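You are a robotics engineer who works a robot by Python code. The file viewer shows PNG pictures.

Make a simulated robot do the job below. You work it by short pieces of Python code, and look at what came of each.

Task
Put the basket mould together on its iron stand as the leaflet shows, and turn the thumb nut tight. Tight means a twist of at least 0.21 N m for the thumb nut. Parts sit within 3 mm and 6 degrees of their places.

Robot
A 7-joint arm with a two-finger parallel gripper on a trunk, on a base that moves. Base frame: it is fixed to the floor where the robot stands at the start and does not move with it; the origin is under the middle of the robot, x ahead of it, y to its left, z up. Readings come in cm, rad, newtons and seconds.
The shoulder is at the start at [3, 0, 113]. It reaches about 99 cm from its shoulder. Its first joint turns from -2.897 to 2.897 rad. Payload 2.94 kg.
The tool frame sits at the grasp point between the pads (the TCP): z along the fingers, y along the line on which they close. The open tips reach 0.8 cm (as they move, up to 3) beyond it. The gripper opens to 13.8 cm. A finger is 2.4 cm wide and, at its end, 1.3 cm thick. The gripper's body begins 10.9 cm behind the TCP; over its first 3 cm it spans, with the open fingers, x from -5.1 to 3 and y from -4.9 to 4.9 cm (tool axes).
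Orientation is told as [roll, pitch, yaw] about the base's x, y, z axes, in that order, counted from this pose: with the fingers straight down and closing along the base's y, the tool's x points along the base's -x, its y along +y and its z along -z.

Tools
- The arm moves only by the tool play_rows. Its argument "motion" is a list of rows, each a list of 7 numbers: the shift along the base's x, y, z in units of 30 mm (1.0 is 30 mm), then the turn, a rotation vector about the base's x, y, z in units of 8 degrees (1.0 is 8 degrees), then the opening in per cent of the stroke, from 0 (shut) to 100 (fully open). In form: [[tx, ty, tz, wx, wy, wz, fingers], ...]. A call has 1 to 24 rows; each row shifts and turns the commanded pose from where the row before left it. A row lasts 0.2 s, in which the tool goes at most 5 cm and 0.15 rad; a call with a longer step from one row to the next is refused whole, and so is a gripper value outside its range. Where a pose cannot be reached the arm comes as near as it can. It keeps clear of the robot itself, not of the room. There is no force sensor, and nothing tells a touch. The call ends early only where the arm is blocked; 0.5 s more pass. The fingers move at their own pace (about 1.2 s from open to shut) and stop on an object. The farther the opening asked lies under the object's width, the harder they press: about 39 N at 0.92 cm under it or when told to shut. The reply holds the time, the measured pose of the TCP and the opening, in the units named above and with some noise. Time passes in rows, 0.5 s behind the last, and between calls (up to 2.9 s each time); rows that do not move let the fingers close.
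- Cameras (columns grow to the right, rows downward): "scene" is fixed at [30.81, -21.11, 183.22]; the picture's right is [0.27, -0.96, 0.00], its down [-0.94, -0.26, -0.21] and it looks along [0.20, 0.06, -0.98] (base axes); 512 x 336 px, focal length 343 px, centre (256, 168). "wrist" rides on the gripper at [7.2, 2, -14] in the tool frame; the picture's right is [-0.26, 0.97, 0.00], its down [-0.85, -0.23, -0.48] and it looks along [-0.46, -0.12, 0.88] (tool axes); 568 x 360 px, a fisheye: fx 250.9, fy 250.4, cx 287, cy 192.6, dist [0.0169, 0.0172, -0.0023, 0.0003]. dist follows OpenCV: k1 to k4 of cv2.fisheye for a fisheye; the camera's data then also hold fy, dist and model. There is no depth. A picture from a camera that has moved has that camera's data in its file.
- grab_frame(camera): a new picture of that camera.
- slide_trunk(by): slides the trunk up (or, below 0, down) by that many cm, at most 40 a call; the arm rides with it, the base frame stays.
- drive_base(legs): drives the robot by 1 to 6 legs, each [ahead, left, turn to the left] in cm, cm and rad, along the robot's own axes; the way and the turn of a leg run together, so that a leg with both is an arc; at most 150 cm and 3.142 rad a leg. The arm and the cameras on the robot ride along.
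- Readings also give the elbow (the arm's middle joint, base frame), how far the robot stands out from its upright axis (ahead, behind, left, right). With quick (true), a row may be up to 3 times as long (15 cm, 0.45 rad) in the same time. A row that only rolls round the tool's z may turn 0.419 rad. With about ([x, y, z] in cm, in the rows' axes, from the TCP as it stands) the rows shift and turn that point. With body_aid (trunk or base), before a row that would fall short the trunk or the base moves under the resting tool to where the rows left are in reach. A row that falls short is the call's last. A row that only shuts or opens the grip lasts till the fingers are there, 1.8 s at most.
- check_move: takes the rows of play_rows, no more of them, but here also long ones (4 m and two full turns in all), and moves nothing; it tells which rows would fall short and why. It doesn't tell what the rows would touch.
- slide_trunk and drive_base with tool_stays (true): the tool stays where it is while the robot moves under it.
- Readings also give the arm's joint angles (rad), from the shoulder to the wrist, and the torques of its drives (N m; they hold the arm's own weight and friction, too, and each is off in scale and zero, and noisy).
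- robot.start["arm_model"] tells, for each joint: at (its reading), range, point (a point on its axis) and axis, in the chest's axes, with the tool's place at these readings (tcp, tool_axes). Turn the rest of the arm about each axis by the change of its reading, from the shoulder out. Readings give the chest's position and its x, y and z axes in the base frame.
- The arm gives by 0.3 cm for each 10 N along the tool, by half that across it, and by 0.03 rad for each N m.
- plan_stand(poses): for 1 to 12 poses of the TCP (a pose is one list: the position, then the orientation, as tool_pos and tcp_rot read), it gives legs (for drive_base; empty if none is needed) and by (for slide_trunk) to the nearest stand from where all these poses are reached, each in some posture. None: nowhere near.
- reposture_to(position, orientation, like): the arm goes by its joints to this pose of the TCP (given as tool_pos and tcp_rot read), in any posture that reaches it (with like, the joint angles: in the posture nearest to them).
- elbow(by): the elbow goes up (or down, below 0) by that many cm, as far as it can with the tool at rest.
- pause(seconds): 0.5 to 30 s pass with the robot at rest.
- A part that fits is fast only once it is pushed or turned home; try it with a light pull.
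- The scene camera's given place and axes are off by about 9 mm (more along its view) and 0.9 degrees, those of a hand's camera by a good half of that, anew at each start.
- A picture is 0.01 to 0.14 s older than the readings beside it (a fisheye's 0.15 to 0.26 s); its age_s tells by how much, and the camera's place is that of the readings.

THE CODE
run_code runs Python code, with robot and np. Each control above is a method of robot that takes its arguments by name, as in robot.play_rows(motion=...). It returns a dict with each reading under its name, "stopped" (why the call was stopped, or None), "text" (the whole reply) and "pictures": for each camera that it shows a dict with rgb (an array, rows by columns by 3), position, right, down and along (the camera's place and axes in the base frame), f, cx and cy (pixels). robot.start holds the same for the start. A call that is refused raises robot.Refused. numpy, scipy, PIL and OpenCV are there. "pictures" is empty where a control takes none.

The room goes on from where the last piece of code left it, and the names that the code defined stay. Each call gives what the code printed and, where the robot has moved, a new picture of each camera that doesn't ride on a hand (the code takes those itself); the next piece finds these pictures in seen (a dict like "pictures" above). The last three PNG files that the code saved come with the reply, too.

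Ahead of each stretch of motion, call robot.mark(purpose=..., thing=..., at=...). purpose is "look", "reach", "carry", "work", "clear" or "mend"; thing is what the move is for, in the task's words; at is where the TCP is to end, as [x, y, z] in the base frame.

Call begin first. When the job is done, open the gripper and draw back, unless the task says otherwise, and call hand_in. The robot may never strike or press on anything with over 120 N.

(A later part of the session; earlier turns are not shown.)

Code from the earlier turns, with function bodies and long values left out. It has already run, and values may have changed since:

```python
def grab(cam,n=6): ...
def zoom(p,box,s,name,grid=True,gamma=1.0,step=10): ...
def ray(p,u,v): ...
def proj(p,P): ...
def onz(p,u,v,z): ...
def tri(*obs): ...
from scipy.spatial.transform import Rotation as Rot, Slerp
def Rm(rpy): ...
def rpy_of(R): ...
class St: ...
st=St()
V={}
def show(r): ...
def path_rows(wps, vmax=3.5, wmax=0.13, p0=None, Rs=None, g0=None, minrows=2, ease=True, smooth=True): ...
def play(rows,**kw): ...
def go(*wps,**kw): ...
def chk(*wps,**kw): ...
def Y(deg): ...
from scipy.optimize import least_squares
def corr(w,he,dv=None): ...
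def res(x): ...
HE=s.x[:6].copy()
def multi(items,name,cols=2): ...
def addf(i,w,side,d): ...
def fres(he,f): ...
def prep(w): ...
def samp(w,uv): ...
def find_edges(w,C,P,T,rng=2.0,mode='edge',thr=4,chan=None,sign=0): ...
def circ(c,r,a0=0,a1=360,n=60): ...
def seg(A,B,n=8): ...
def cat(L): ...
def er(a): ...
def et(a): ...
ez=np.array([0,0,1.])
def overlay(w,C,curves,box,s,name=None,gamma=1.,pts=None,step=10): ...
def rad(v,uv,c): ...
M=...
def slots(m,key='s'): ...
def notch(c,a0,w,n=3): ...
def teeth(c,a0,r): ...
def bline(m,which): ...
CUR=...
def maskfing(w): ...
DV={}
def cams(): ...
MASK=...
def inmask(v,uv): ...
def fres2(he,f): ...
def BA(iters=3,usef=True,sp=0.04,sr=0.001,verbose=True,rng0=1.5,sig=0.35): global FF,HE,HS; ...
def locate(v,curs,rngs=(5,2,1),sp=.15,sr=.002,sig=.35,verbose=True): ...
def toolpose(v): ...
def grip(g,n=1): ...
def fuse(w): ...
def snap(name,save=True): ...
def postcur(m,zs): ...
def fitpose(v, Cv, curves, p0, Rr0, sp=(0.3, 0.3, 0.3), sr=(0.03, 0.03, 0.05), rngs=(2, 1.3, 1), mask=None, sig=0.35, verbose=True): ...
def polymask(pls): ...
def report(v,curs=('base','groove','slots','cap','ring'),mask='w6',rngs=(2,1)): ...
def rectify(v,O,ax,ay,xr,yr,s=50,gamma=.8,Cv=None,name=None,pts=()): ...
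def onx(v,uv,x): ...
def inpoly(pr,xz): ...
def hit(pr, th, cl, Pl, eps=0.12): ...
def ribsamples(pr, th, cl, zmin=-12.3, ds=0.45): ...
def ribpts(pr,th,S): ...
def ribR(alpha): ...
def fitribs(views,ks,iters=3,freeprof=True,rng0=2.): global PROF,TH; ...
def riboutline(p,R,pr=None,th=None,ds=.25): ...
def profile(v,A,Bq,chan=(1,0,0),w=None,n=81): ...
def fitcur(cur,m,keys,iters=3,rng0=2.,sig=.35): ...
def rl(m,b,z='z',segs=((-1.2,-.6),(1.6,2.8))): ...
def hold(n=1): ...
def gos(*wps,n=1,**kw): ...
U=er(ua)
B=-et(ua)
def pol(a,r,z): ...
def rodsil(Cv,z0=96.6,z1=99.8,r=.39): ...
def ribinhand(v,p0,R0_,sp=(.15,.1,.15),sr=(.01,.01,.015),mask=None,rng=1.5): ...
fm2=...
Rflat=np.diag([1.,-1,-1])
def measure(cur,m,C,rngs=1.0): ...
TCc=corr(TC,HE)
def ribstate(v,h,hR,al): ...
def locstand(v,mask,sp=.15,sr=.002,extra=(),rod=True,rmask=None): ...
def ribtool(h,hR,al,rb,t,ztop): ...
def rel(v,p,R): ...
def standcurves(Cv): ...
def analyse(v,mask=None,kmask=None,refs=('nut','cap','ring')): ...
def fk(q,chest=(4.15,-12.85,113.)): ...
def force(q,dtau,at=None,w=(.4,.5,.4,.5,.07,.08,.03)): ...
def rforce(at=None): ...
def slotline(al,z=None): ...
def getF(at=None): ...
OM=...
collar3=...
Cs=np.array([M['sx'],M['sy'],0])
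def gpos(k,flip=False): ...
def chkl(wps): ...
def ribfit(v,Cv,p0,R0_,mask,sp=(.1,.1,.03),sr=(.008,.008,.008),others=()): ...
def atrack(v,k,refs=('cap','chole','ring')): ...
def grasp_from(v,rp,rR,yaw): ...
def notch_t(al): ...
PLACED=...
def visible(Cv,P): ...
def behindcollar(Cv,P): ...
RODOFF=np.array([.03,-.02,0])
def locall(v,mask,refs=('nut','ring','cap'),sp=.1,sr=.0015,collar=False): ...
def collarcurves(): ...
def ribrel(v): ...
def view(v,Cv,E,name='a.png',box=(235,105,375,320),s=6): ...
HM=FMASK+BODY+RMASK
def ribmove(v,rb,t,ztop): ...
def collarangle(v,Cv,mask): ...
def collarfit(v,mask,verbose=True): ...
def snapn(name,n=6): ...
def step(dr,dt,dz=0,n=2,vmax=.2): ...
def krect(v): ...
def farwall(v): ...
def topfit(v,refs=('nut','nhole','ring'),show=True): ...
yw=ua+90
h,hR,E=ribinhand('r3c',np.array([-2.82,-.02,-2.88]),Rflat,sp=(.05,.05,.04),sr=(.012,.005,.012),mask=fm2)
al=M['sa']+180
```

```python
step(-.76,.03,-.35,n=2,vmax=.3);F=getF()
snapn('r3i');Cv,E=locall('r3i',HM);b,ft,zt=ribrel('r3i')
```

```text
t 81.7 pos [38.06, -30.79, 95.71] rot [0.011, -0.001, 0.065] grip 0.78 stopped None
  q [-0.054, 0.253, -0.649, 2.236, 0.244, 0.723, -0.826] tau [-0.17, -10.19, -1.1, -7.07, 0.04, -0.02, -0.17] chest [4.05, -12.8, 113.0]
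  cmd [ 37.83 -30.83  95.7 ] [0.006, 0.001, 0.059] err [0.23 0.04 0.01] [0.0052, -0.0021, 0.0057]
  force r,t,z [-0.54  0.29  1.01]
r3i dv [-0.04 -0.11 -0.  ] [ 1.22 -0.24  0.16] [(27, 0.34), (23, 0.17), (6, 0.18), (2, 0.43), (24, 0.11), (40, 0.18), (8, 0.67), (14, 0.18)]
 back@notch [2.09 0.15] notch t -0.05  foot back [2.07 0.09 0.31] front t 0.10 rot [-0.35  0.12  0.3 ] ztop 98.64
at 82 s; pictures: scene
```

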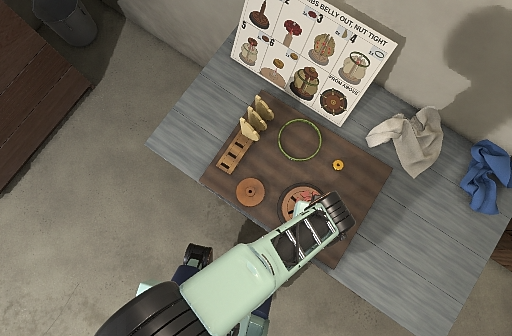

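```python
for v in ('r3d','r3g','r3h','r3i'):
    q=V[v];print(v,{k_:q[k_] for k_ in q if k_ not in('rgb','right','down','along','dist','cR','f','fy','cx','cy','model')})
_=view('r3i',Cv,E)
```

```text
r3d {'position': array([ 29.04, -29.47, 110.06]), 'age_s': 0.242, 'tp': array([ 36.42, -30.64,  96.11]), 'tr': array([ 0.01, -0.  ,  0.07]), 'g': 0.78, 'q': [-0.01, 0.201, -0.611, 2.276, 0.19, 0.714, -0.798], 'cp': array([ 36.42, -30.65,  96.05]), 'pos0': array([ 29.06, -29.51, 110.16]), 'C0': array([[ 0.2 ,  0.86,  0.47],
       [ 0.98, -0.18, -0.09],
       [ 0.01,  0.47, -0.88]]), 'sm': array([[[0.33, 0.19, 0.78],
        [0.3 , 0.41, 0.72],
        [0.08, 0.12, 0.26],
        ...,
        [0.37, 0.36, 0.22],
        [0.51, 0.49, 0.41],
        [0.72, 0.63, 0.32]],

       [[0.33, 0.07, 0.39],
        [0.32, 0.4 , 0.38],
        [0.19, 0.33, 0.35],
        ...,
        [0.38, 0.44, 0.25],
        [0.41, 0.38, 0.22],
        [0.13, 0.48, 0.07]],

       [[0.32, 0.03, 0.32],
        [0.33, 0.22, 0.36],
        [0.32, 0.33, 0.54],
        ...,
        [0.55, 0.59, 0.7 ],
        [0.23, 0.36, 0.45],
        [0.04, 0.35, 0.2 ]],

       ...,

       [[0.57, 0.29, 0.42],
        [0.38, 0.09, 0.1 ],
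        [0.37, 0.18, 0.06],
        ...,
        [0.53, 0.39, 0.4 ],
        [0.35, 0.48, 0.43],
        [0.36, 0.5 , 0.36]],

       [[0.23, 0.16, 0.43],
        [0.32, 0.14, 0.27],
        [0.42, 0.17, 0.14],
        ...,
        [0.4 , 0.09, 0.1 ],
        [0.47, 0.2 , 0.21],
        [0.45, 0.42, 0.42]],

       [[0.17, 0.02, 0.05],
        [0.2 , 0.05, 0.04],
        [0.31, 0.28, 0.05],
        ...,
        [0.47, 0.15, 0.15],
        [0.47, 0.04, 0.17],
        [0.23, 0.05, 0.2 ]]], shape=(360, 568, 3))}
r3g {'position': array([ 29.41, -29.47, 110.12]), 'age_s': 0.241, 'tp': array([ 36.81, -30.8 ,  96.21]), 'tr': array([ 0.01, -0.  ,  0.07]), 'g': 0.78, 'q': [-0.063, 0.215, -0.668, 2.267, 0.215, 0.723, -0.817], 'cp': array([ 36.62, -30.84,  96.05]), 'pos0': array([ 29.38, -29.35, 110.16]), 'C0': array([[ 0.2 ,  0.86,  0.47],
       [ 0.98, -0.18, -0.09],
       [ 0.01,  0.47, -0.88]]), 'sm': array([[[0.33, 0.58, 0.45],
        [0.35, 0.35, 0.2 ],
        [0.54, 0.2 , 0.15],
        ...,
        [0.19, 0.21, 0.18],
        [0.04, 0.2 , 0.15],
        [0.02, 0.43, 0.02]],

       [[0.3 , 0.21, 0.33],
        [0.19, 0.29, 0.2 ],
        [0.14, 0.3 , 0.18],
        ...,
        [0.4 , 0.39, 0.41],
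        [0.21, 0.22, 0.21],
        [0.17, 0.23, 0.05]],

       [[0.16, 0.02, 0.33],
        [0.15, 0.08, 0.29],
        [0.2 , 0.21, 0.2 ],
        ...,
        [0.54, 0.3 , 0.54],
        [0.42, 0.32, 0.44],
        [0.29, 0.41, 0.28]],

       ...,

       [[0.2 , 0.47, 0.3 ],
        [0.31, 0.33, 0.29],
        [0.13, 0.21, 0.21],
        ...,
        [0.14, 0.16, 0.06],
        [0.18, 0.28, 0.25],
        [0.07, 0.14, 0.1 ]],

       [[0.29, 0.37, 0.18],
        [0.21, 0.33, 0.18],
        [0.27, 0.28, 0.26],
        ...,
        [0.21, 0.15, 0.26],
        [0.41, 0.29, 0.28],
        [0.36, 0.4 , 0.18]],

       [[0.18, 0.47, 0.15],
        [0.17, 0.33, 0.04],
        [0.18, 0.2 , 0.06],
        ...,
        [0.32, 0.02, 0.2 ],
        [0.39, 0.05, 0.08],
        [0.73, 0.18, 0.29]]], shape=(360, 568, 3))}
r3h {'position': array([ 29.78, -29.51, 110.02]), 'age_s': 0.24, 'tp': array([ 37.13, -30.79,  96.2 ]), 'tr': array([ 0.01, -0.  ,  0.07]), 'g': 0.78, 'q': [-0.059, 0.227, -0.663, 2.255, 0.223, 0.726, -0.819], 'cp': array([ 37.07, -30.85,  96.05]), 'pos0': array([ 29.81, -29.43, 109.98]), 'C0': array([[ 0.2 ,  0.86,  0.47],
       [ 0.98, -0.18, -0.08],
       [ 0.01,  0.47, -0.88]]), 'sm': array([[[0.13, 0.15, 0.3 ],
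        [0.05, 0.17, 0.2 ],
        [0.14, 0.3 , 0.17],
        ...,
        [0.42, 0.52, 0.2 ],
        [0.45, 0.87, 0.41],
        [0.22, 0.54, 0.18]],

       [[0.06, 0.05, 0.23],
        [0.14, 0.04, 0.29],
        [0.19, 0.21, 0.24],
        ...,
        [0.24, 0.33, 0.22],
        [0.32, 0.71, 0.29],
        [0.3 , 0.4 , 0.07]],

       [[0.29, 0.27, 0.42],
        [0.18, 0.08, 0.36],
        [0.1 , 0.2 , 0.43],
        ...,
        [0.46, 0.63, 0.46],
        [0.21, 0.5 , 0.2 ],
        [0.2 , 0.37, 0.17]],

       ...,

       [[0.18, 0.13, 0.3 ],
        [0.14, 0.03, 0.2 ],
        [0.03, 0.05, 0.21],
        ...,
        [0.27, 0.15, 0.3 ],
        [0.21, 0.31, 0.34],
        [0.17, 0.32, 0.43]],

       [[0.42, 0.13, 0.33],
        [0.2 , 0.03, 0.32],
        [0.08, 0.02, 0.35],
        ...,
        [0.32, 0.2 , 0.33],
        [0.32, 0.33, 0.29],
        [0.2 , 0.45, 0.21]],

       [[0.35, 0.03, 0.33],
        [0.33, 0.13, 0.33],
        [0.43, 0.16, 0.35],
        ...,
        [0.35, 0.3 , 0.4 ],
        [0.45, 0.33, 0.1 ],
        [0.33, 0.35, 0.15]]], shape=(360, 568, 3))}
r3i {'position': array([ 30.6 , -29.52, 109.63]), 'age_s': 0.24, 'tp': array([ 38.06, -30.79,  95.71]), 'tr': array([ 0.01, -0.  ,  0.07]), 'g': 0.78, 'q': [-0.054, 0.253, -0.649, 2.236, 0.244, 0.723, -0.826], 'cp': array([ 37.83, -30.83,  95.7 ]), 'pos0': array([ 30.52, -29.47, 109.68]), 'C0': array([[ 0.2 ,  0.86,  0.46],
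       [ 0.98, -0.18, -0.08],
       [ 0.01,  0.47, -0.88]]), 'sm': array([[[0.18, 0.48, 0.18],
        [0.3 , 0.45, 0.2 ],
        [0.17, 0.32, 0.32],
        ...,
        [0.03, 0.57, 0.17],
        [0.08, 0.41, 0.1 ],
        [0.42, 0.32, 0.29]],

       [[0.18, 0.3 , 0.3 ],
        [0.29, 0.22, 0.3 ],
        [0.22, 0.21, 0.34],
        ...,
        [0.28, 0.5 , 0.31],
        [0.27, 0.65, 0.39],
        [0.21, 0.29, 0.23]],

       [[0.15, 0.07, 0.17],
        [0.19, 0.18, 0.24],
        [0.28, 0.4 , 0.4 ],
        ...,
        [0.31, 0.45, 0.32],
        [0.21, 0.41, 0.35],
        [0.15, 0.59, 0.32]],

       ...,

       [[0.2 , 0.21, 0.33],
        [0.17, 0.37, 0.33],
        [0.14, 0.27, 0.27],
        ...,
        [0.16, 0.54, 0.18],
        [0.24, 0.46, 0.27],
        [0.47, 0.23, 0.31]],

       [[0.25, 0.17, 0.29],
        [0.05, 0.08, 0.11],
        [0.05, 0.08, 0.19],
        ...,
        [0.14, 0.25, 0.21],
        [0.21, 0.2 , 0.4 ],
        [0.22, 0.04, 0.21]],

       [[0.03, 0.3 , 0.2 ],
        [0.  , 0.15, 0.29],
        [0.02, 0.04, 0.33],
        ...,
        [0.1 , 0.3 , 0.2 ],
        [0.52, 0.28, 0.43],
        [0.35, 0.03, 0.2 ]]], shape=(360, 568, 3))}
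at 82 s; pictures: a.png
```

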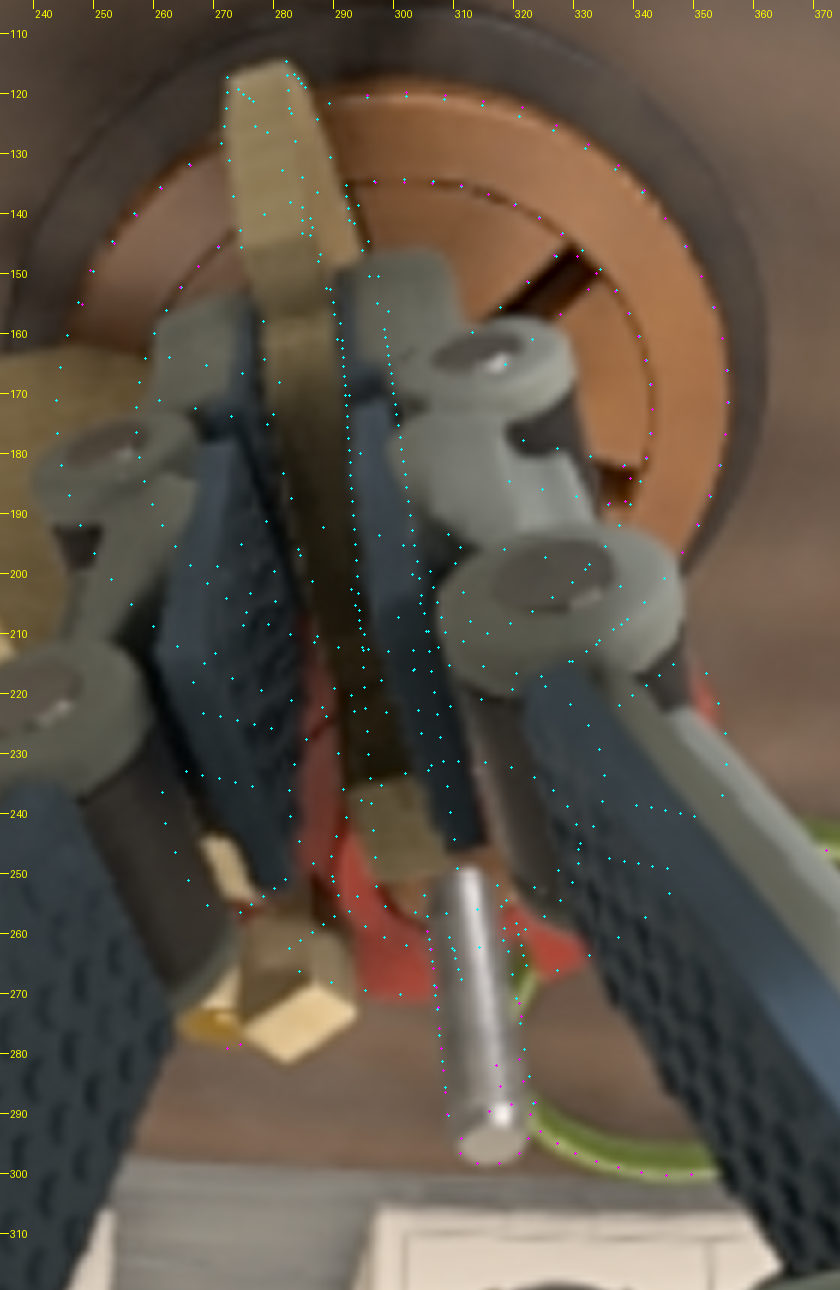

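```python
TAU0=np.array(st.last['joint torques'])
step(.02,-.11,-.1,n=2,vmax=.3)
snapn('r3j');Cv,E=locall('r3j',HM);b,ft,zt=ribrel('r3j')
if abs(ft[1]+.015)<.05:
    step(0,0,-.5,n=1,vmax=.3);F=getF()
    if abs(F[2])<3:
        step(0,0,-.5,n=1,vmax=.3);F=getF()
    snapn('r3k');Cv,E=locall('r3k',HM);b,ft,zt=ribrel('r3k')
```

```text
t 82.4 pos [38.04, -30.68, 95.69] rot [0.011, -0.001, 0.065] grip 0.78 stopped None
  q [-0.054, 0.253, -0.648, 2.239, 0.246, 0.719, -0.826] tau [-0.04, -9.8, -1.08, -7.42, 0.04, 0.12, -0.16] chest [4.05, -12.8, 113.0]
  cmd [ 37.8  -30.72  95.6 ] [0.006, 0.001, 0.059] err [0.24 0.04 0.09] [0.0052, -0.0021, 0.0057]
r3j dv [-0.03 -0.06 -0.08] [1.6  0.18 0.06] [(28, 0.21), (22, 0.16), (4, 0.22), (0, 0), (27, 0.1), (40, 0.13), (10, 0.65), (17, 0.31)]
 back@notch [2.07 0.01] notch t -0.05  foot back [ 2.04 -0.04  0.2 ] front t -0.03 rot [-0.31  0.17  0.26] ztop 98.53
t 83.1 pos [37.96, -30.77, 95.08] rot [0.011, -0.001, 0.065] grip 0.78 stopped None
  q [-0.049, 0.265, -0.642, 2.244, 0.258, 0.705, -0.834] tau [-0.3, -9.57, -0.83, -6.95, 0.13, 0.18, -0.14] chest [4.05, -12.8, 113.0]
  cmd [ 37.8  -30.72  95.1 ] [0.006, 0.001, 0.059] err [ 0.16 -0.05 -0.02] [0.0052, -0.0021, 0.0057]
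  force r,t,z [ 0.1  -0.83 -0.93]
t 84.0 pos [37.82, -30.57, 94.65] rot [0.011, -0.002, 0.065] grip 0.78 stopped None
  q [-0.037, 0.278, -0.634, 2.251, 0.274, 0.689, -0.853] tau [-0.37, -9.55, -0.84, -7.35, 0.07, 0.17, -0.08] chest [4.04, -12.8, 113.0]
  cmd [ 37.8  -30.72  94.6 ] [0.006, 0.001, 0.059] err [0.02 0.15 0.05] [0.0052, -0.0031, 0.0057]
  force r,t,z [ 0.22 -0.63 -0.35]
r3k dv [ 0.08 -0.13 -0.11] [ 0.25 -0.17  0.12] [(25, 0.2), (21, 0.12), (3, 0.23), (0, 0), (23, 0.13), (40, 0.17), (9, 0.49), (18, 0.41)]
 back@notch [ 2.07 -0.  ] notch t -0.05  foot back [ 2.03 -0.05 -0.85] front t -0.04 rot [-0.25  0.21  0.31] ztop 97.48
at 84 s; pictures: scene
```

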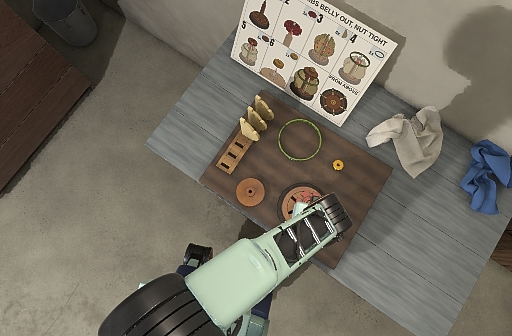

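```python
robot.mark(purpose='work',thing='rib 3',at=(st.p-.95*ez).tolist())
step(0,0,-.95,n=2,vmax=.4);F=getF()
snapn('r3l');Cv,E=locall('r3l',HM);b,ft,zt=ribrel('r3l');_=view('r3l',Cv,E)
```

```text
t 85.1 pos [37.9, -30.66, 94.06] rot [0.009, -0.003, 0.062] grip 0.78 stopped None
  q [-0.03, 0.291, -0.625, 2.257, 0.288, 0.668, -0.864] tau [0.11, -8.96, -0.68, -5.31, 0.18, 0.18, -0.18] chest [4.02, -12.78, 113.01]
  cmd [ 37.8  -30.72  93.65] [0.006, 0.001, 0.059] err [0.1  0.06 0.41] [0.0033, -0.0043, 0.0027]
  force r,t,z [ 0.04 -0.96 -4.76]
r3l dv [-0.05 -0.1   0.01] [2.35 0.18 0.21] [(25, 0.32), (20, 0.21), (3, 0.14), (0, 0), (21, 0.11), (40, 0.17), (3, 0.3), (18, 0.55)]
 back@notch [2.17 0.03] notch t -0.05  foot back [ 2.12 -0.01 -1.38] front t -0.00 rot [-0.2   0.27  0.18] ztop 96.95
at 85 s; pictures: scene, a.png
```

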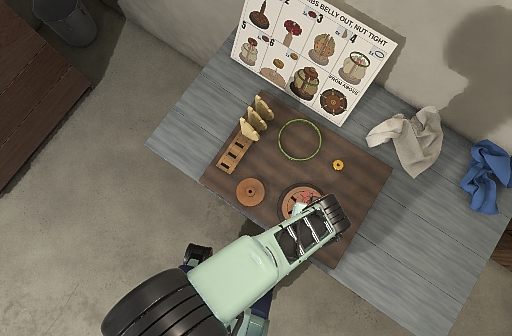

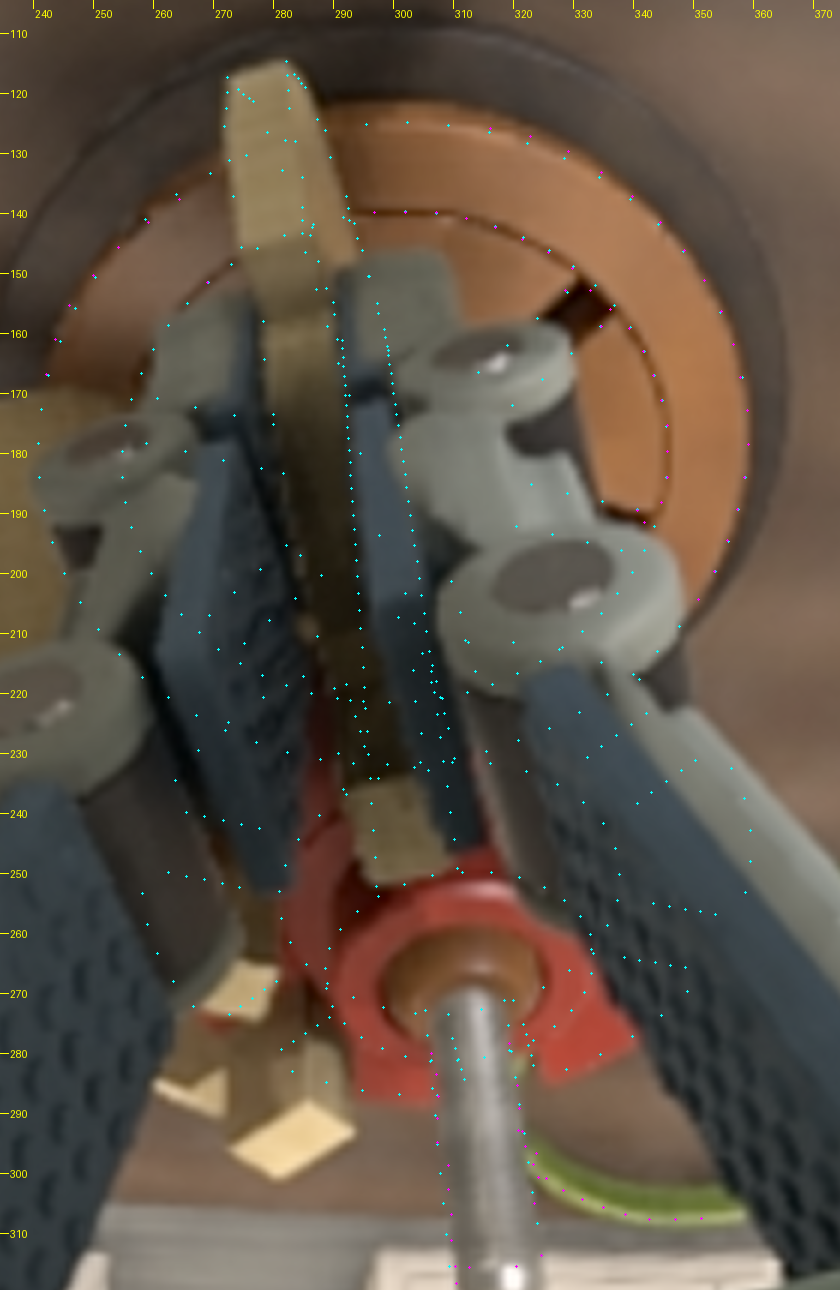

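```python
def leave(v,name,pk,yk,thing):
    p,R=toolpose(v);PLACED.append([p+R@h,R@hR]);PLACED[-1][0][2]=96.87
    robot.mark(purpose='clear',thing=thing,at=pk.tolist())
    play([[0,0,.2/3,0,0,0,0],[0,0,0,0,0,0,15]])
    p1=st.p*[1,1,0]+103.9*ez
    rows=path_rows([(st.p+5*ez,None,15),(p1,None,14),(pk,Y(yk),14)])
    play(rows+[[0,0,0,0,0,0,14]]*2)
    snapn(name)
leave('r3l','k3',Cs+np.array([3.6,6.0,104.6]),62,'rib 3')
kp,ka=topfit('k3',refs=('nut','nhole','ring','cap'))
```

```text
t 85.8 pos [37.97, -30.82, 93.88] rot [0.01, -0.004, 0.062] grip 2.07 stopped None
  q [-0.026, 0.293, -0.623, 2.258, 0.291, 0.667, -0.866] tau [-0.11, -10.51, -1.14, -6.94, 0.02, 0.08, -0.17] chest [4.04, -12.8, 112.99]
  cmd [ 37.8  -30.72  93.85] [0.006, 0.001, 0.059] err [ 0.17 -0.1   0.03] [0.0044, -0.0052, 0.0027]
t 88.9 pos [46.45, -24.19, 104.41] rot [0.008, 0.002, 1.083] grip 1.87 stopped None
  q [-0.134, 0.204, -0.469, 1.958, 0.106, 1.011, -1.461] tau [-0.17, -11.04, -0.61, -9.02, 0.08, 0.01, -0.08] chest [4.04, -12.8, 113.0]
  cmd [ 46.46 -24.31 104.6 ] [0.0, 0.0, 1.082] err [-0.01  0.12 -0.19] [0.002, 0.008, 0.0009]
k3 dv [0.11 0.01 0.07] [-0.74 -0.76  0.59] n 100 med px 0.10875023866773731
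  only refs:
fit dx [-0.02  0.02 -0.  ] [-0.04 -0.03 -0.01] sd [0.01 0.01 0.01] [0.05 0.04 1.15] n 67 med 0.15
k3 dv [-0.02 -0.11  0.12] [ 1.89 -3.93  0.7 ] [(50, 0.18), (11, 0.15), (0, 0), (30, 0.16), (30, 0.34), (28, 0.17), (7, 0.62), (18, 0.6)]
fit dx [ 0.04 -0.05  0.02] [-0.03 -0.02  1.13] sd [0.   0.01 0.03] [0.17 0.17 0.12] n 136 med 0.19
collar [-0.02 -0.07 95.02] angle rel 0.021815154307494478
at 89 s; pictures: scene, a.png
```

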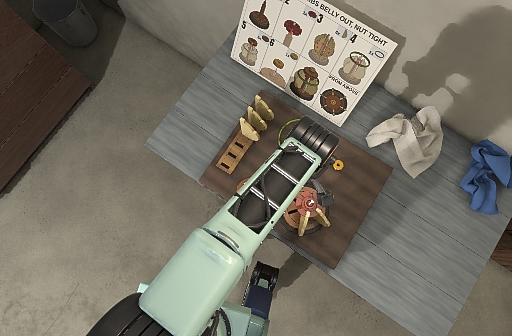

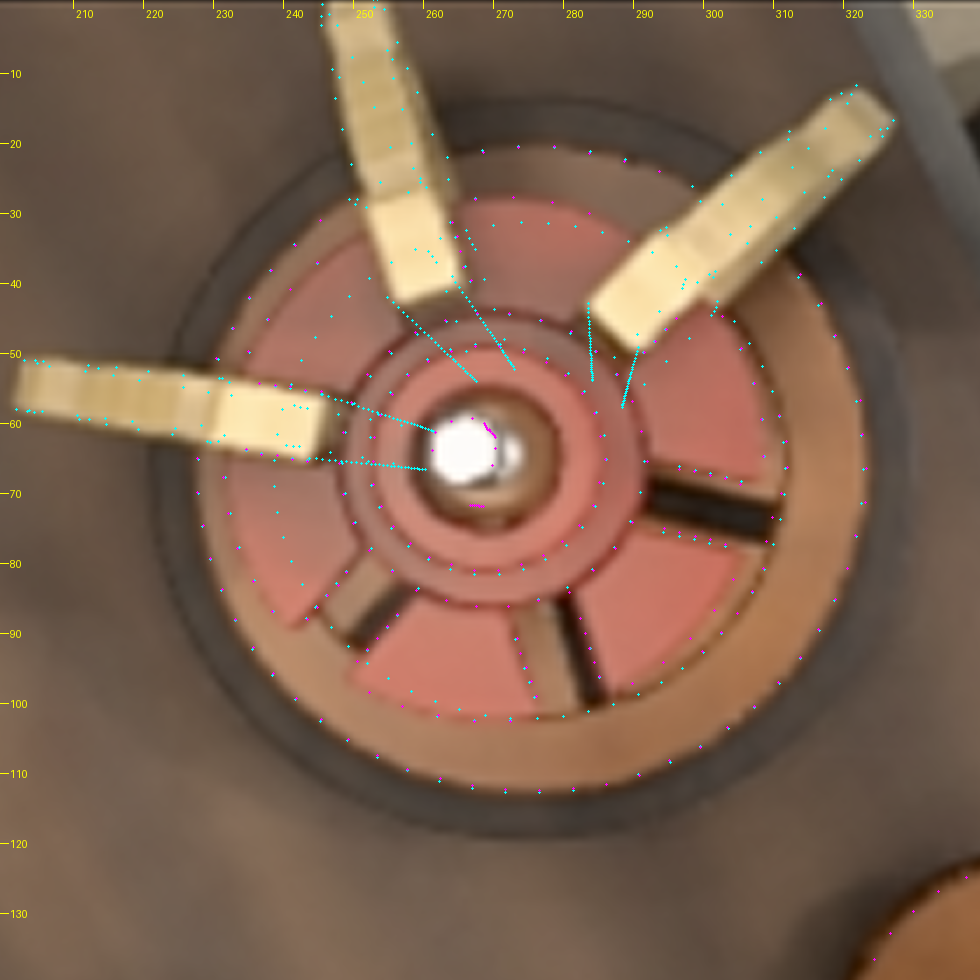

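```python
def loctop(v,refs=('nut','nhole','ring','cap'),sp=.12,sr=.0015,mask=None):
    MASK[v]=mask or OM;DV.pop(v,None)
    for rg in (2.5,1.4,1):
        Cv=corr(V[v],HE,DV.get(v))
        cur=[(CUR[k][0](M),CUR[k][1],1) for k in('base','groove')]+[(CUR[k][0](M),CUR[k][1],.7) for k in refs]
        obs=[]
        for (P,T),kw,w in cur:
            kw=dict(kw);kw['rng']=kw.get('rng',2)*rg;ok,e,n=find_edges(V[v],Cv,P,T,**kw);ok&=~inmask(v,e)&visible(Cv,P)&~behindcollar(Cv,P);obs.append((P[ok],e[ok],n[ok],np.full(ok.sum(),w)))
        P,E,N,Wt=[np.concatenate([o[i] for o in obs]) for i in range(4)]
        def rs(x):
            r=((proj(corr(V[v],HE,x),P)-E)*N).sum(1)/.35/max(1,rg/1.3);return np.r_[x/np.r_[[sp]*3,[sr]*3],Wt*np.sign(r)*np.sqrt(np.log1p(r**2))]
        s=least_squares(rs,DV.get(v,np.zeros(6)));DV[v]=s.x
    Cv=corr(V[v],HE,s.x)
    print(v,'dv',s.x[:3],s.x[3:]*1000,[(len(o[0]),round(float(np.median(np.abs(((proj(Cv,o[0])-o[1])*o[2]).sum(1)))),2) if len(o[0]) else 0) for o in obs])
    return Cv,E
def topfit(v,refs=('nut','nhole','ring','cap'),show=True):
    Cv,E=loctop(v,refs)
    k0=np.array([M['kx'],M['ky'],M['kz']]);kR0=Rot.from_euler('z',M['ka'],degrees=True).as_matrix()
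    cur=[]
    for (P,T),kw in collar3:
        vis=visible(Cv,P@kR0.T+k0);cur.append(((P[vis],T[vis]),kw))
    kp,kR,E2=fitpose(v,Cv,cur,k0,kR0,sp=(.1,.1,.05),sr=(.003,.003,.05),rngs=(1.6,1.2,1))
    ka=np.degrees(Rot.from_matrix(kR).as_rotvec()[2])
    print('collar',kp-Cs,'angle rel',ka-M['sa'])
    tp=CUR['tip'][0](M);c=np.array([M['sx'],M['sy'],M['tz']])
    q,_,_=fitpose(v,Cv,[((tp[0]-c,tp[1]),CUR['tip'][1])],c,np.eye(3),sp=(.2,.2,.01),sr=(.001,.001,.001),verbose=False);print('tip',q-c,'RODOFF',RODOFF)
    u=proj(Cv,np.r_[Cs[:2],95]).astype(int)
    box=(u[0]-70,max(0,u[1]-70),u[0]+70,max(0,u[1]-70)+140)
    if show: overlay(V[v],Cv,[x[0][0]@kR.T+kp for x in cur]+[CUR[k][0](M)[0] for k in['base','groove']]+[riboutline(p_,R_,ds=.5) for p_,R_ in PLACED],box,7,'a.png',gamma=.8,pts=np.r_[E,E2])
    return kp,ka
topfit('k2',('nut','nhole','ring'),False)
kp,ka=topfit('k3',show=False)
```

```text
k2 dv [ 0.01 -0.09  0.08] [-0.54  0.66 -0.52] [(53, 0.14), (13, 0.15), (30, 0.15), (12, 0.16), (50, 0.09)]
fit dx [ 0.01 -0.    0.01] [-0.06 -0.04  0.14] sd [0.01 0.01 0.03] [0.17 0.16 0.13] n 125 med 0.17
collar [-0.05 -0.02 95.01] angle rel -0.975518334748485
tip [ 0.02  0.06 -0.  ] RODOFF [ 0.03 -0.02  0.  ]
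k3 dv [ 0.15 -0.02  0.1 ] [-0.3   0.02  0.92] [(49, 0.13), (10, 0.16), (30, 0.11), (12, 0.32), (30, 0.11), (28, 0.12)]
fit dx [ 0.12 -0.01  0.01] [-0.03 -0.01  1.24] sd [0.01 0.01 0.03] [0.17 0.17 0.14] n 130 med 0.21
collar [ 0.06 -0.03 95.01] angle rel 0.13279322764397694
tip [-0.    0.03 -0.  ] RODOFF [ 0.03 -0.02  0.  ]
at 89 s; pictures: none, as the robot has not moved
```

```python
M['kx'],M['ky'],M['ka']=float(kp[0]),float(kp[1]),float(ka)
k=3
g=gpos(k)+[-.12,-.08,0]
robot.mark(purpose='reach',thing='rib 4',at=g.tolist())
gos((g+[-1.3,-1.5,8.2],Y(yw-1),14),(g+7*ez,Y(yw),14),n=2)
snapn('r4a');rp,rR,hh,hhR=atrack('r4a',k,refs=('cap','chole','ring','nut'));g2=grasp_from('r4a',rp,rR,yw);print(g,g2)
Cv=cams()['r4a'];_=overlay(V['r4a'],Cv,[riboutline(rp,rR,ds=.4)],(220,90,380,300),4,'a.png',gamma=.8)
```

```text
t 91.0 pos [59.36, -9.59, 99.37] rot [0.005, 0.005, 1.27] grip 1.87 stopped None
  q [-0.3, 0.548, -0.333, 1.606, 0.197, 1.026, -1.356] tau [0.3, -17.35, -1.34, -8.49, 0.08, -0.04, -0.18] chest [4.04, -12.8, 112.97]
  cmd [59.14 -9.85 99.5 ] [0.0, 0.0, 1.27] err [ 0.22  0.26 -0.13] [-0.0033, 0.0063, 0.0002]
r4a dv [0.08 0.01 0.08] [-0.03 -0.79 -0.33] n 79 med px 0.08518053825645569
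fit dx [ 0.02 -0.    0.01] [-0.15  0.17 -0.2 ] sd [0.01 0.02 0.03] [0.21 0.1  0.11] n 90 med 0.1
vis-cmd [0.24 0.21 0.01] rib in tool [-2.66  0.04  4.19] [ 0.05 -0.1  -0.43]
[59.14 -9.85 92.5 ] [59.05 -9.99 92.51]
at 91 s; pictures: scene, a.png
```

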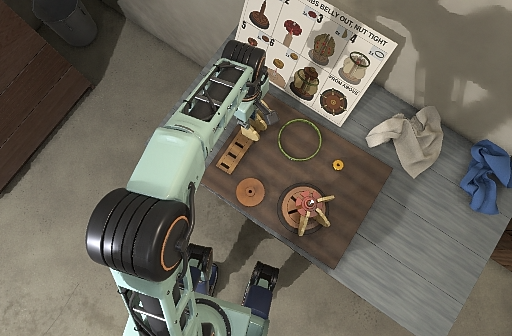

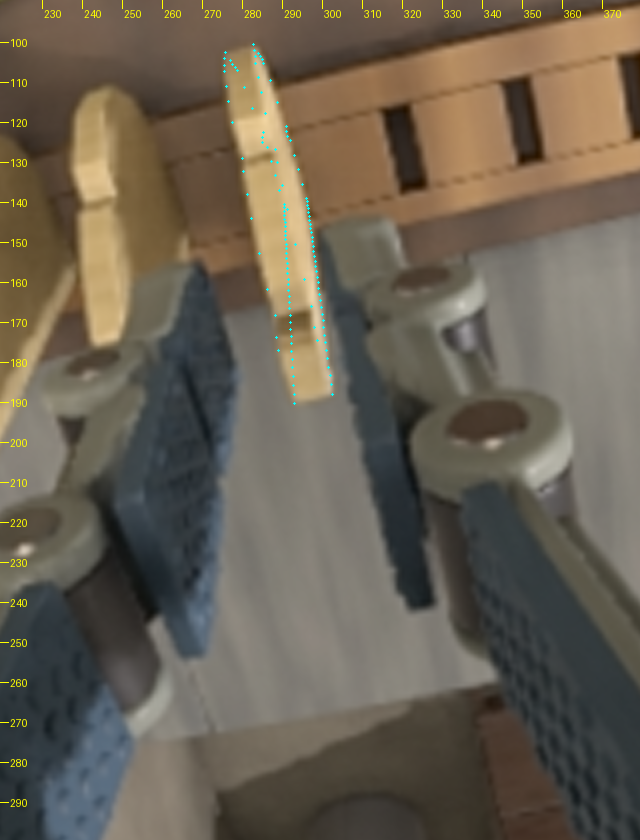

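```python
def takerib(n,g2,g,yaw,refs=('cap','chole','ring','nut'),track=True):
    global h,hR,rp,rR,hh,hhR
    g3=(g2*.7+g*.3)
    gos((g3,Y(yaw),14),n=2,vmax=3)
    snapn(n+'b');rp,rR,hh,hhR=atrack(n+'b',k,refs=refs)
    if abs(hh[1])<.1:
        grip(0);play(hold(1))
        snapn(n+'c');h,hR,E=ribinhand(n+'c',hh*[1,0,1]+[0,.0,0],Rflat,sp=(.05,.05,.06),sr=(.012,.005,.012),mask=fm2)
        print('in hand',h,np.degrees(Rot.from_matrix(hR@Rflat.T).as_rotvec()))
        overlay(V[n+'c'],TCc,[riboutline(h,hR,ds=.4)],(250,100,340,270),5,'a.png',gamma=.75,pts=E)
takerib('r4',g2,g,yw)
```

```text
t 92.3 pos [59.4, -9.76, 92.49] rot [0.005, 0.003, 1.27] grip 1.87 stopped None
  q [-0.271, 0.644, -0.293, 1.667, 0.227, 0.869, -1.381] tau [-0.23, -18.03, -1.35, -7.68, -0.01, -0.03, -0.13] chest [4.04, -12.8, 112.98]
  cmd [59.08 -9.95 92.5 ] [0.0, 0.0, 1.27] err [ 0.32  0.19 -0.01] [-0.0014, 0.0057, 0.0002]
r4b dv [ 0.05  0.06 -0.01] [ 0.02 -0.83 -0.2 ] n 68 med px 0.120859592387687
fit dx [ 0.02 -0.03 -0.  ] [ 0.11  0.03 -0.39] sd [0.01 0.02 0.03] [0.18 0.09 0.09] n 87 med 0.13
vis-cmd [0.25 0.3  0.  ] rib in tool [-2.64  0.02 -2.8 ] [ 0.07 -0.32 -0.26]
t 93.1 pos [59.39, -9.75, 92.47] rot [0.005, 0.005, 1.27] grip 0.79 stopped None
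  q [-0.271, 0.644, -0.293, 1.667, 0.227, 0.869, -1.381] tau [-0.08, -17.69, -1.51, -8.21, 0.0, 0.06, -0.13] chest [4.05, -12.8, 112.97]
  cmd [59.08 -9.95 92.5 ] [0.0, 0.0, 1.27] err [ 0.31  0.2  -0.03] [-0.0033, 0.0063, 0.0002]
t 93.4 pos [59.4, -9.75, 92.47] rot [0.005, 0.003, 1.27] grip 0.79 stopped None
  q [-0.271, 0.644, -0.293, 1.667, 0.227, 0.869, -1.381] tau [-0.04, -17.92, -1.55, -8.03, -0.02, 0.03, -0.13] chest [4.05, -12.8, 112.97]
  cmd [59.08 -9.95 92.5 ] [0.0, 0.0, 1.27] err [ 0.32  0.2  -0.03] [-0.0014, 0.0057, 0.0002]
fit dx [-0.03  0.04 -0.02] [ 0.1  -0.04 -0.33] sd [0.03 0.01 0.04] [0.11 0.19 0.23] n 49 med 0.09
in hand [-2.66  0.04 -2.82] [ 0.1  -0.04 -0.33]
at 93 s; pictures: scene, a.png
```

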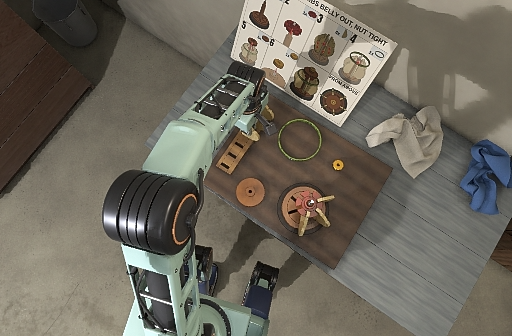

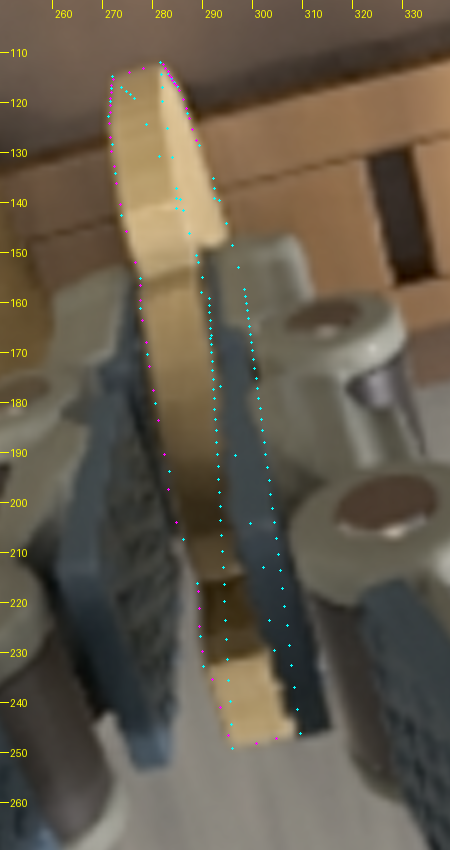

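```python
al=M['sa']+120
pt,Rt=ribtool(h,hR,al,3.8,notch_t(al),M['sz']+14+.6)
pt=pt-np.array([.1,.08,0])
p0=st.p.copy()
wp=[(p0+2*B-4.5*U+4.9*ez,Y(62),0),(pol(al-25,14,97.4),Y(-20),0),(pt+2.2*er(al)+.2*ez,Rt,0)]
chkl([(p0+2.7*ez,st.R)]+[(a,b) for a,b,_ in wp]+[(pt-2*ez-1.6*er(al),Rt)])
robot.mark(purpose='carry',thing='rib 4',at=pt.tolist())
rows=path_rows([(p0+2.7*ez,None,0)],vmax=1.6,ease=False)
rows+=path_rows(wp,p0=p0+2.7*ez,vmax=3.5)
rows+=path_rows([(pt,Rt,0)],p0=wp[-1][0],Rs=Rt,vmax=.7,ease=False)
print(len(rows))
play(rows+hold(2))
TAU0=np.array(st.last['joint torques'])
snapn('r4d');Cv,E=locall('r4d',HM);ribrel('r4d');_=view('r4d',Cv,E)
a,b,_=ribinhand('r4d',h,hR,sp=(.05,.05,.04),sr=(.012,.005,.012),mask=fm2)
```

```text
every row is in reach
25
t 99.3 pos [39.39, -24.89, 96.09] rot [0.004, 0.003, -0.988] grip 0.79 stopped None
  q [-0.463, 0.258, -0.908, 2.278, 0.316, 0.728, 0.325] tau [-0.51, -8.61, -1.74, -7.08, -0.08, -0.05, -0.1] chest [4.05, -12.79, 112.99]
  cmd [ 39.18 -25.01  96.11] [0.002, 0.001, -0.987] err [ 0.21  0.12 -0.02] [0.0031, -0.0006, -0.0009]
r4d dv [-0.02 -0.11 -0.06] [-0.33  1.22  1.14] [(24, 0.19), (14, 0.12), (2, 0.25), (23, 0.31), (50, 0.07), (40, 0.33), (8, 0.46), (18, 0.19)]
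 back@notch [ 3.71 -0.06] notch t -0.02  foot back [ 3.73 -0.07  0.54] front t -0.07 rot [-0.02 -0.12 -0.06] ztop 98.87
fit dx [-0.01  0.01  0.01] [-0.11 -0.09 -0.45] sd [0.03 0.01 0.03] [0.12 0.19 0.25] n 48 med 0.1
at 99 s; pictures: scene, a.png
```

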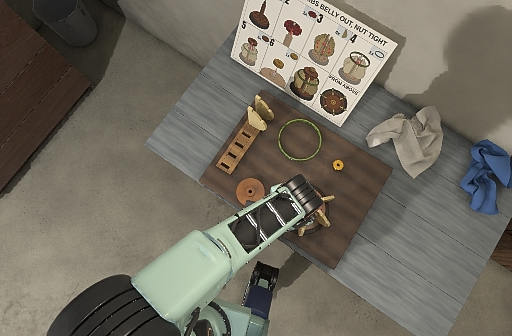

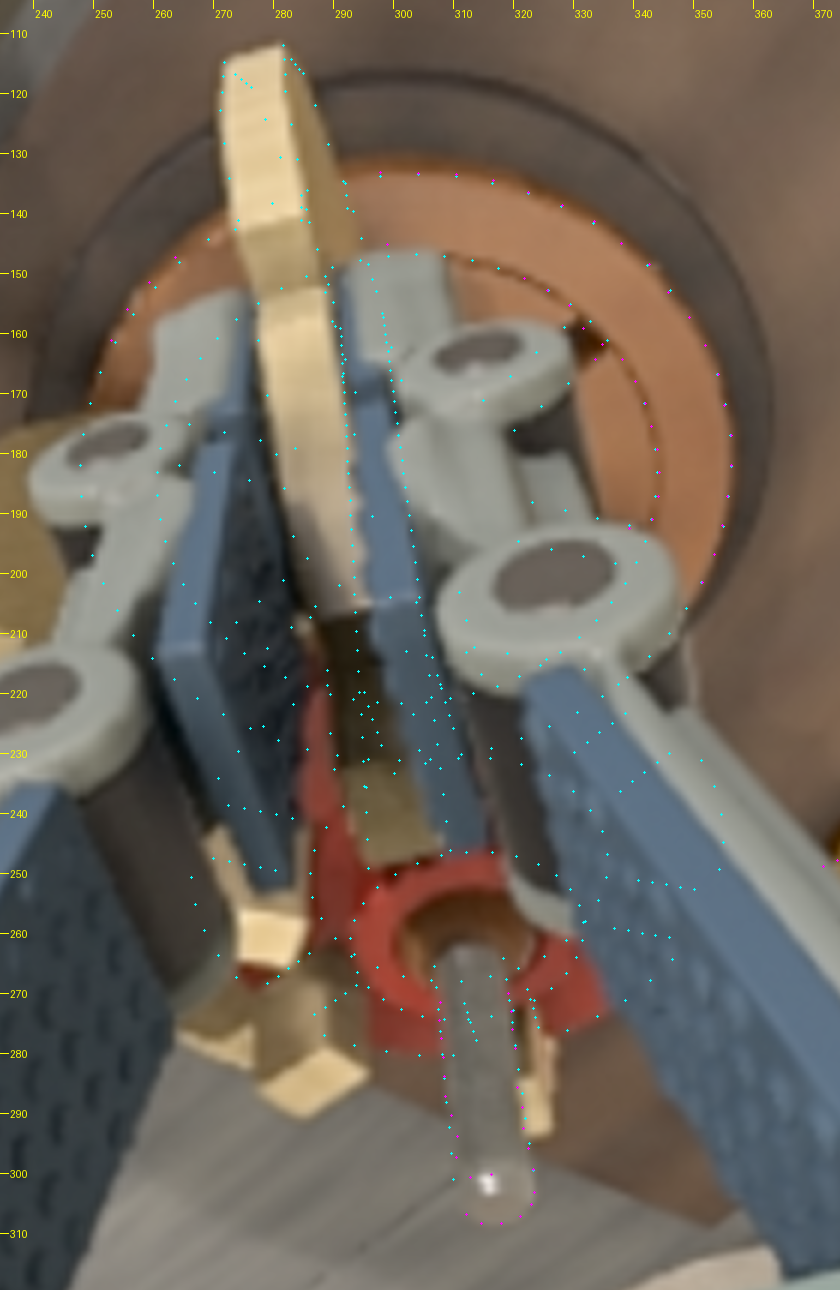

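```python
step(-.36,.045,0,n=2,vmax=.25)
snapn('r4e');Cv,E=locall('r4e',HM);b,ft,zt=ribrel('r4e');F=getF()
d=notch_t(al)-b[1]
if abs(d)<.05 and F[0]>-2:
    step(-(b[0]-2.92),d*.7,0,n=2,vmax=.25);F=getF()
    snapn('r4f');Cv,E=locall('r4f',HM);b,ft,zt=ribrel('r4f')
    multi([krect(v) for v in('r4d','r4e','r4f')],'a.png',3)
```

```text
t 100.2 pos [39.58, -25.27, 96.11] rot [0.006, 0.005, -0.988] grip 0.79 stopped None
  q [-0.45, 0.265, -0.906, 2.269, 0.321, 0.733, 0.311] tau [0.13, -7.87, -1.35, -7.59, 0.05, 0.11, -0.14] chest [4.05, -12.8, 112.99]
  cmd [ 39.34 -25.34  96.11] [0.002, 0.001, -0.987] err [0.24 0.07 0.  ] [0.0059, -0.0012, -0.0009]
r4e dv [-0.04  0.02 -0.08] [-0.04  1.05  0.85] [(27, 0.24), (18, 0.2), (3, 0.26), (27, 0.38), (50, 0.08), (40, 0.37), (8, 0.5), (16, 0.14)]
 back@notch [ 3.35 -0.01] notch t -0.02  foot back [ 3.38 -0.04  0.62] front t -0.04 rot [-0.13 -0.16  0.02] ztop 98.95
  force r,t,z [ 0.58 -0.35 -0.33]
t 101.1 pos [39.61, -25.56, 96.09] rot [0.004, 0.006, -0.988] grip 0.79 stopped None
  q [-0.431, 0.279, -0.897, 2.26, 0.335, 0.737, 0.293] tau [0.7, -8.17, -2.34, -9.2, -0.16, -1.1, -0.13] chest [4.02, -12.76, 112.99]
  cmd [ 39.58 -25.69  96.11] [0.002, 0.001, -0.987] err [ 0.03  0.13 -0.02] [0.0056, 0.001, -0.0009]
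  force r,t,z [-3.95 -0.56 -0.73]
r4f dv [ 0.02  0.06 -0.06] [0.15 0.65 0.74] [(26, 0.22), (19, 0.27), (3, 0.13), (30, 0.4), (50, 0.09), (40, 0.2), (8, 0.39), (20, 0.14)]
 back@notch [3.08 0.02] notch t -0.02  foot back [3.13 0.02 0.48] front t 0.02 rot [ 0.01 -0.3  -0.06] ztop 98.81
at 101 s; pictures: scene, a.png
```

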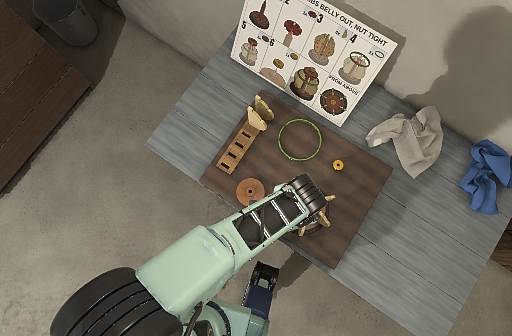

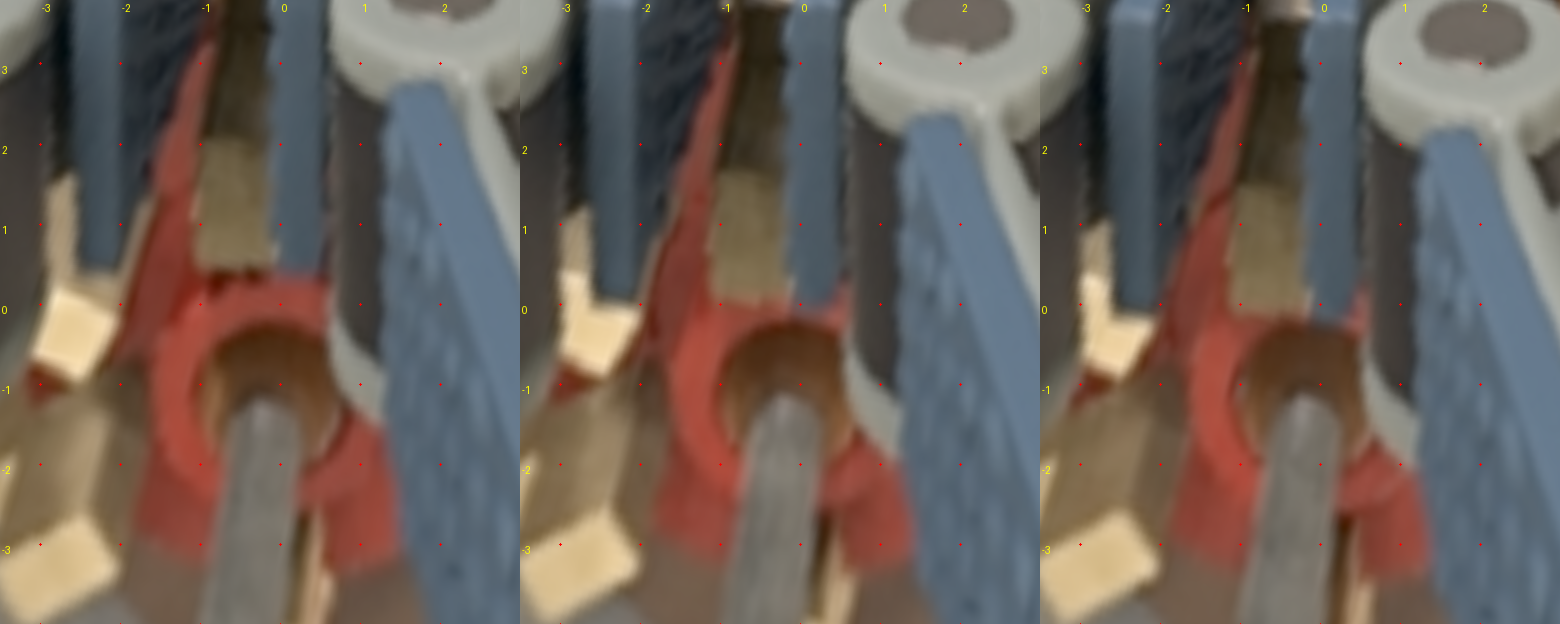

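```python
robot.mark(purpose='mend',thing='rib 4',at=(st.p+.3*er(al)-.08*et(al)).tolist())
play(path_rows([(st.p+.3*er(al),None,0)],vmax=.4,minrows=1,ease=False)+path_rows([(st.p+.3*er(al)-.08*et(al),None,0)],p0=st.p+.3*er(al),vmax=.4,minrows=1,ease=False)+hold(2));F=getF()
snapn('r4g');Cv,E=locall('r4g',HM);b,ft,zt=ribrel('r4g')
multi([krect(v) for v in('r4e','r4f','r4g')],'a.png',3)
```

```text
t 102.0 pos [39.71, -25.27, 96.09] rot [0.003, 0.004, -0.987] grip 0.79 stopped None
  q [-0.447, 0.271, -0.901, 2.265, 0.326, 0.733, 0.311] tau [0.1, -8.31, -1.47, -7.34, 0.08, 0.02, -0.17] chest [4.05, -12.8, 112.99]
  cmd [ 39.48 -25.4   96.11] [0.002, 0.001, -0.987] err [ 0.23  0.13 -0.02] [0.0034, 0.0008, 0.0002]
  force r,t,z [ 0.35 -0.55 -0.29]
r4g dv [-0.06 -0.06 -0.01] [-0.42  0.13  0.39] [(24, 0.26), (18, 0.22), (3, 0.12), (26, 0.3), (50, 0.09), (40, 0.24), (8, 0.71), (17, 0.18)]
 back@notch [ 3.26 -0.13] notch t -0.02  foot back [ 3.28 -0.14  0.57] front t -0.14 rot [-0.05 -0.12 -0.03] ztop 98.90
at 102 s; pictures: scene, a.png
```

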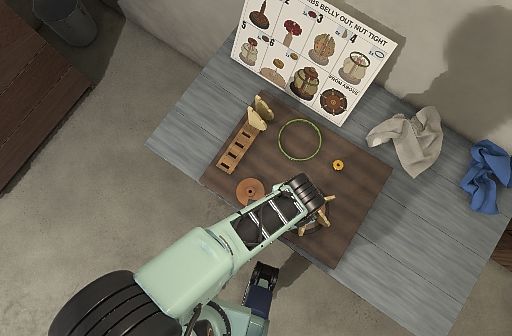

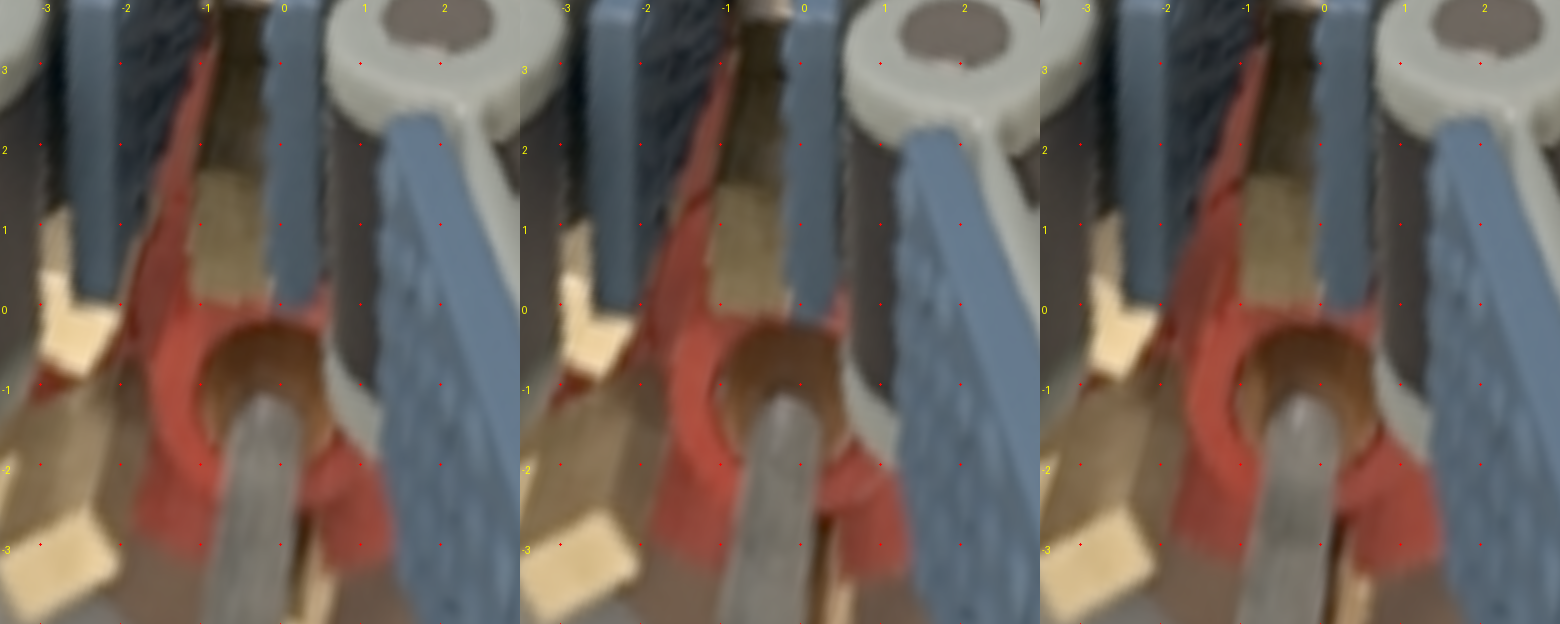

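```python
robot.mark(purpose='carry',thing='rib 4',at=(st.p-1.15*er(al)).tolist())
step(-.38,.02,0,n=2,vmax=.2);F=getF()
snapn('r4h');Cv,E=locall('r4h',HM);b,ft,zt=ribrel('r4h')
multi([krect(v) for v in('r4g','r4h')],'a.png',2)
```

```text
t 102.9 pos [39.88, -25.71, 96.21] rot [0.004, 0.004, -0.987] grip 0.79 stopped None
  q [-0.433, 0.276, -0.899, 2.257, 0.33, 0.738, 0.297] tau [-0.43, -8.75, -1.61, -7.48, -0.01, 0.04, -0.11] chest [4.05, -12.8, 112.99]
  cmd [ 39.68 -25.73  96.11] [0.002, 0.001, -0.987] err [0.2  0.02 0.1 ] [0.0039, -0.0001, 0.0001]
  force r,t,z [ 0.37 -0.23  1.17]
r4h dv [-0.01  0.07 -0.09] [0.36 1.27 0.4 ] [(28, 0.3), (20, 0.18), (3, 0.1), (30, 0.38), (50, 0.09), (40, 0.22), (9, 0.62), (19, 0.33)]
 back@notch [ 2.92 -0.04] notch t -0.02  foot back [ 2.94 -0.05  0.57] front t -0.05 rot [-0.05 -0.15 -0.01] ztop 98.90
at 103 s; pictures: scene, a.png
```

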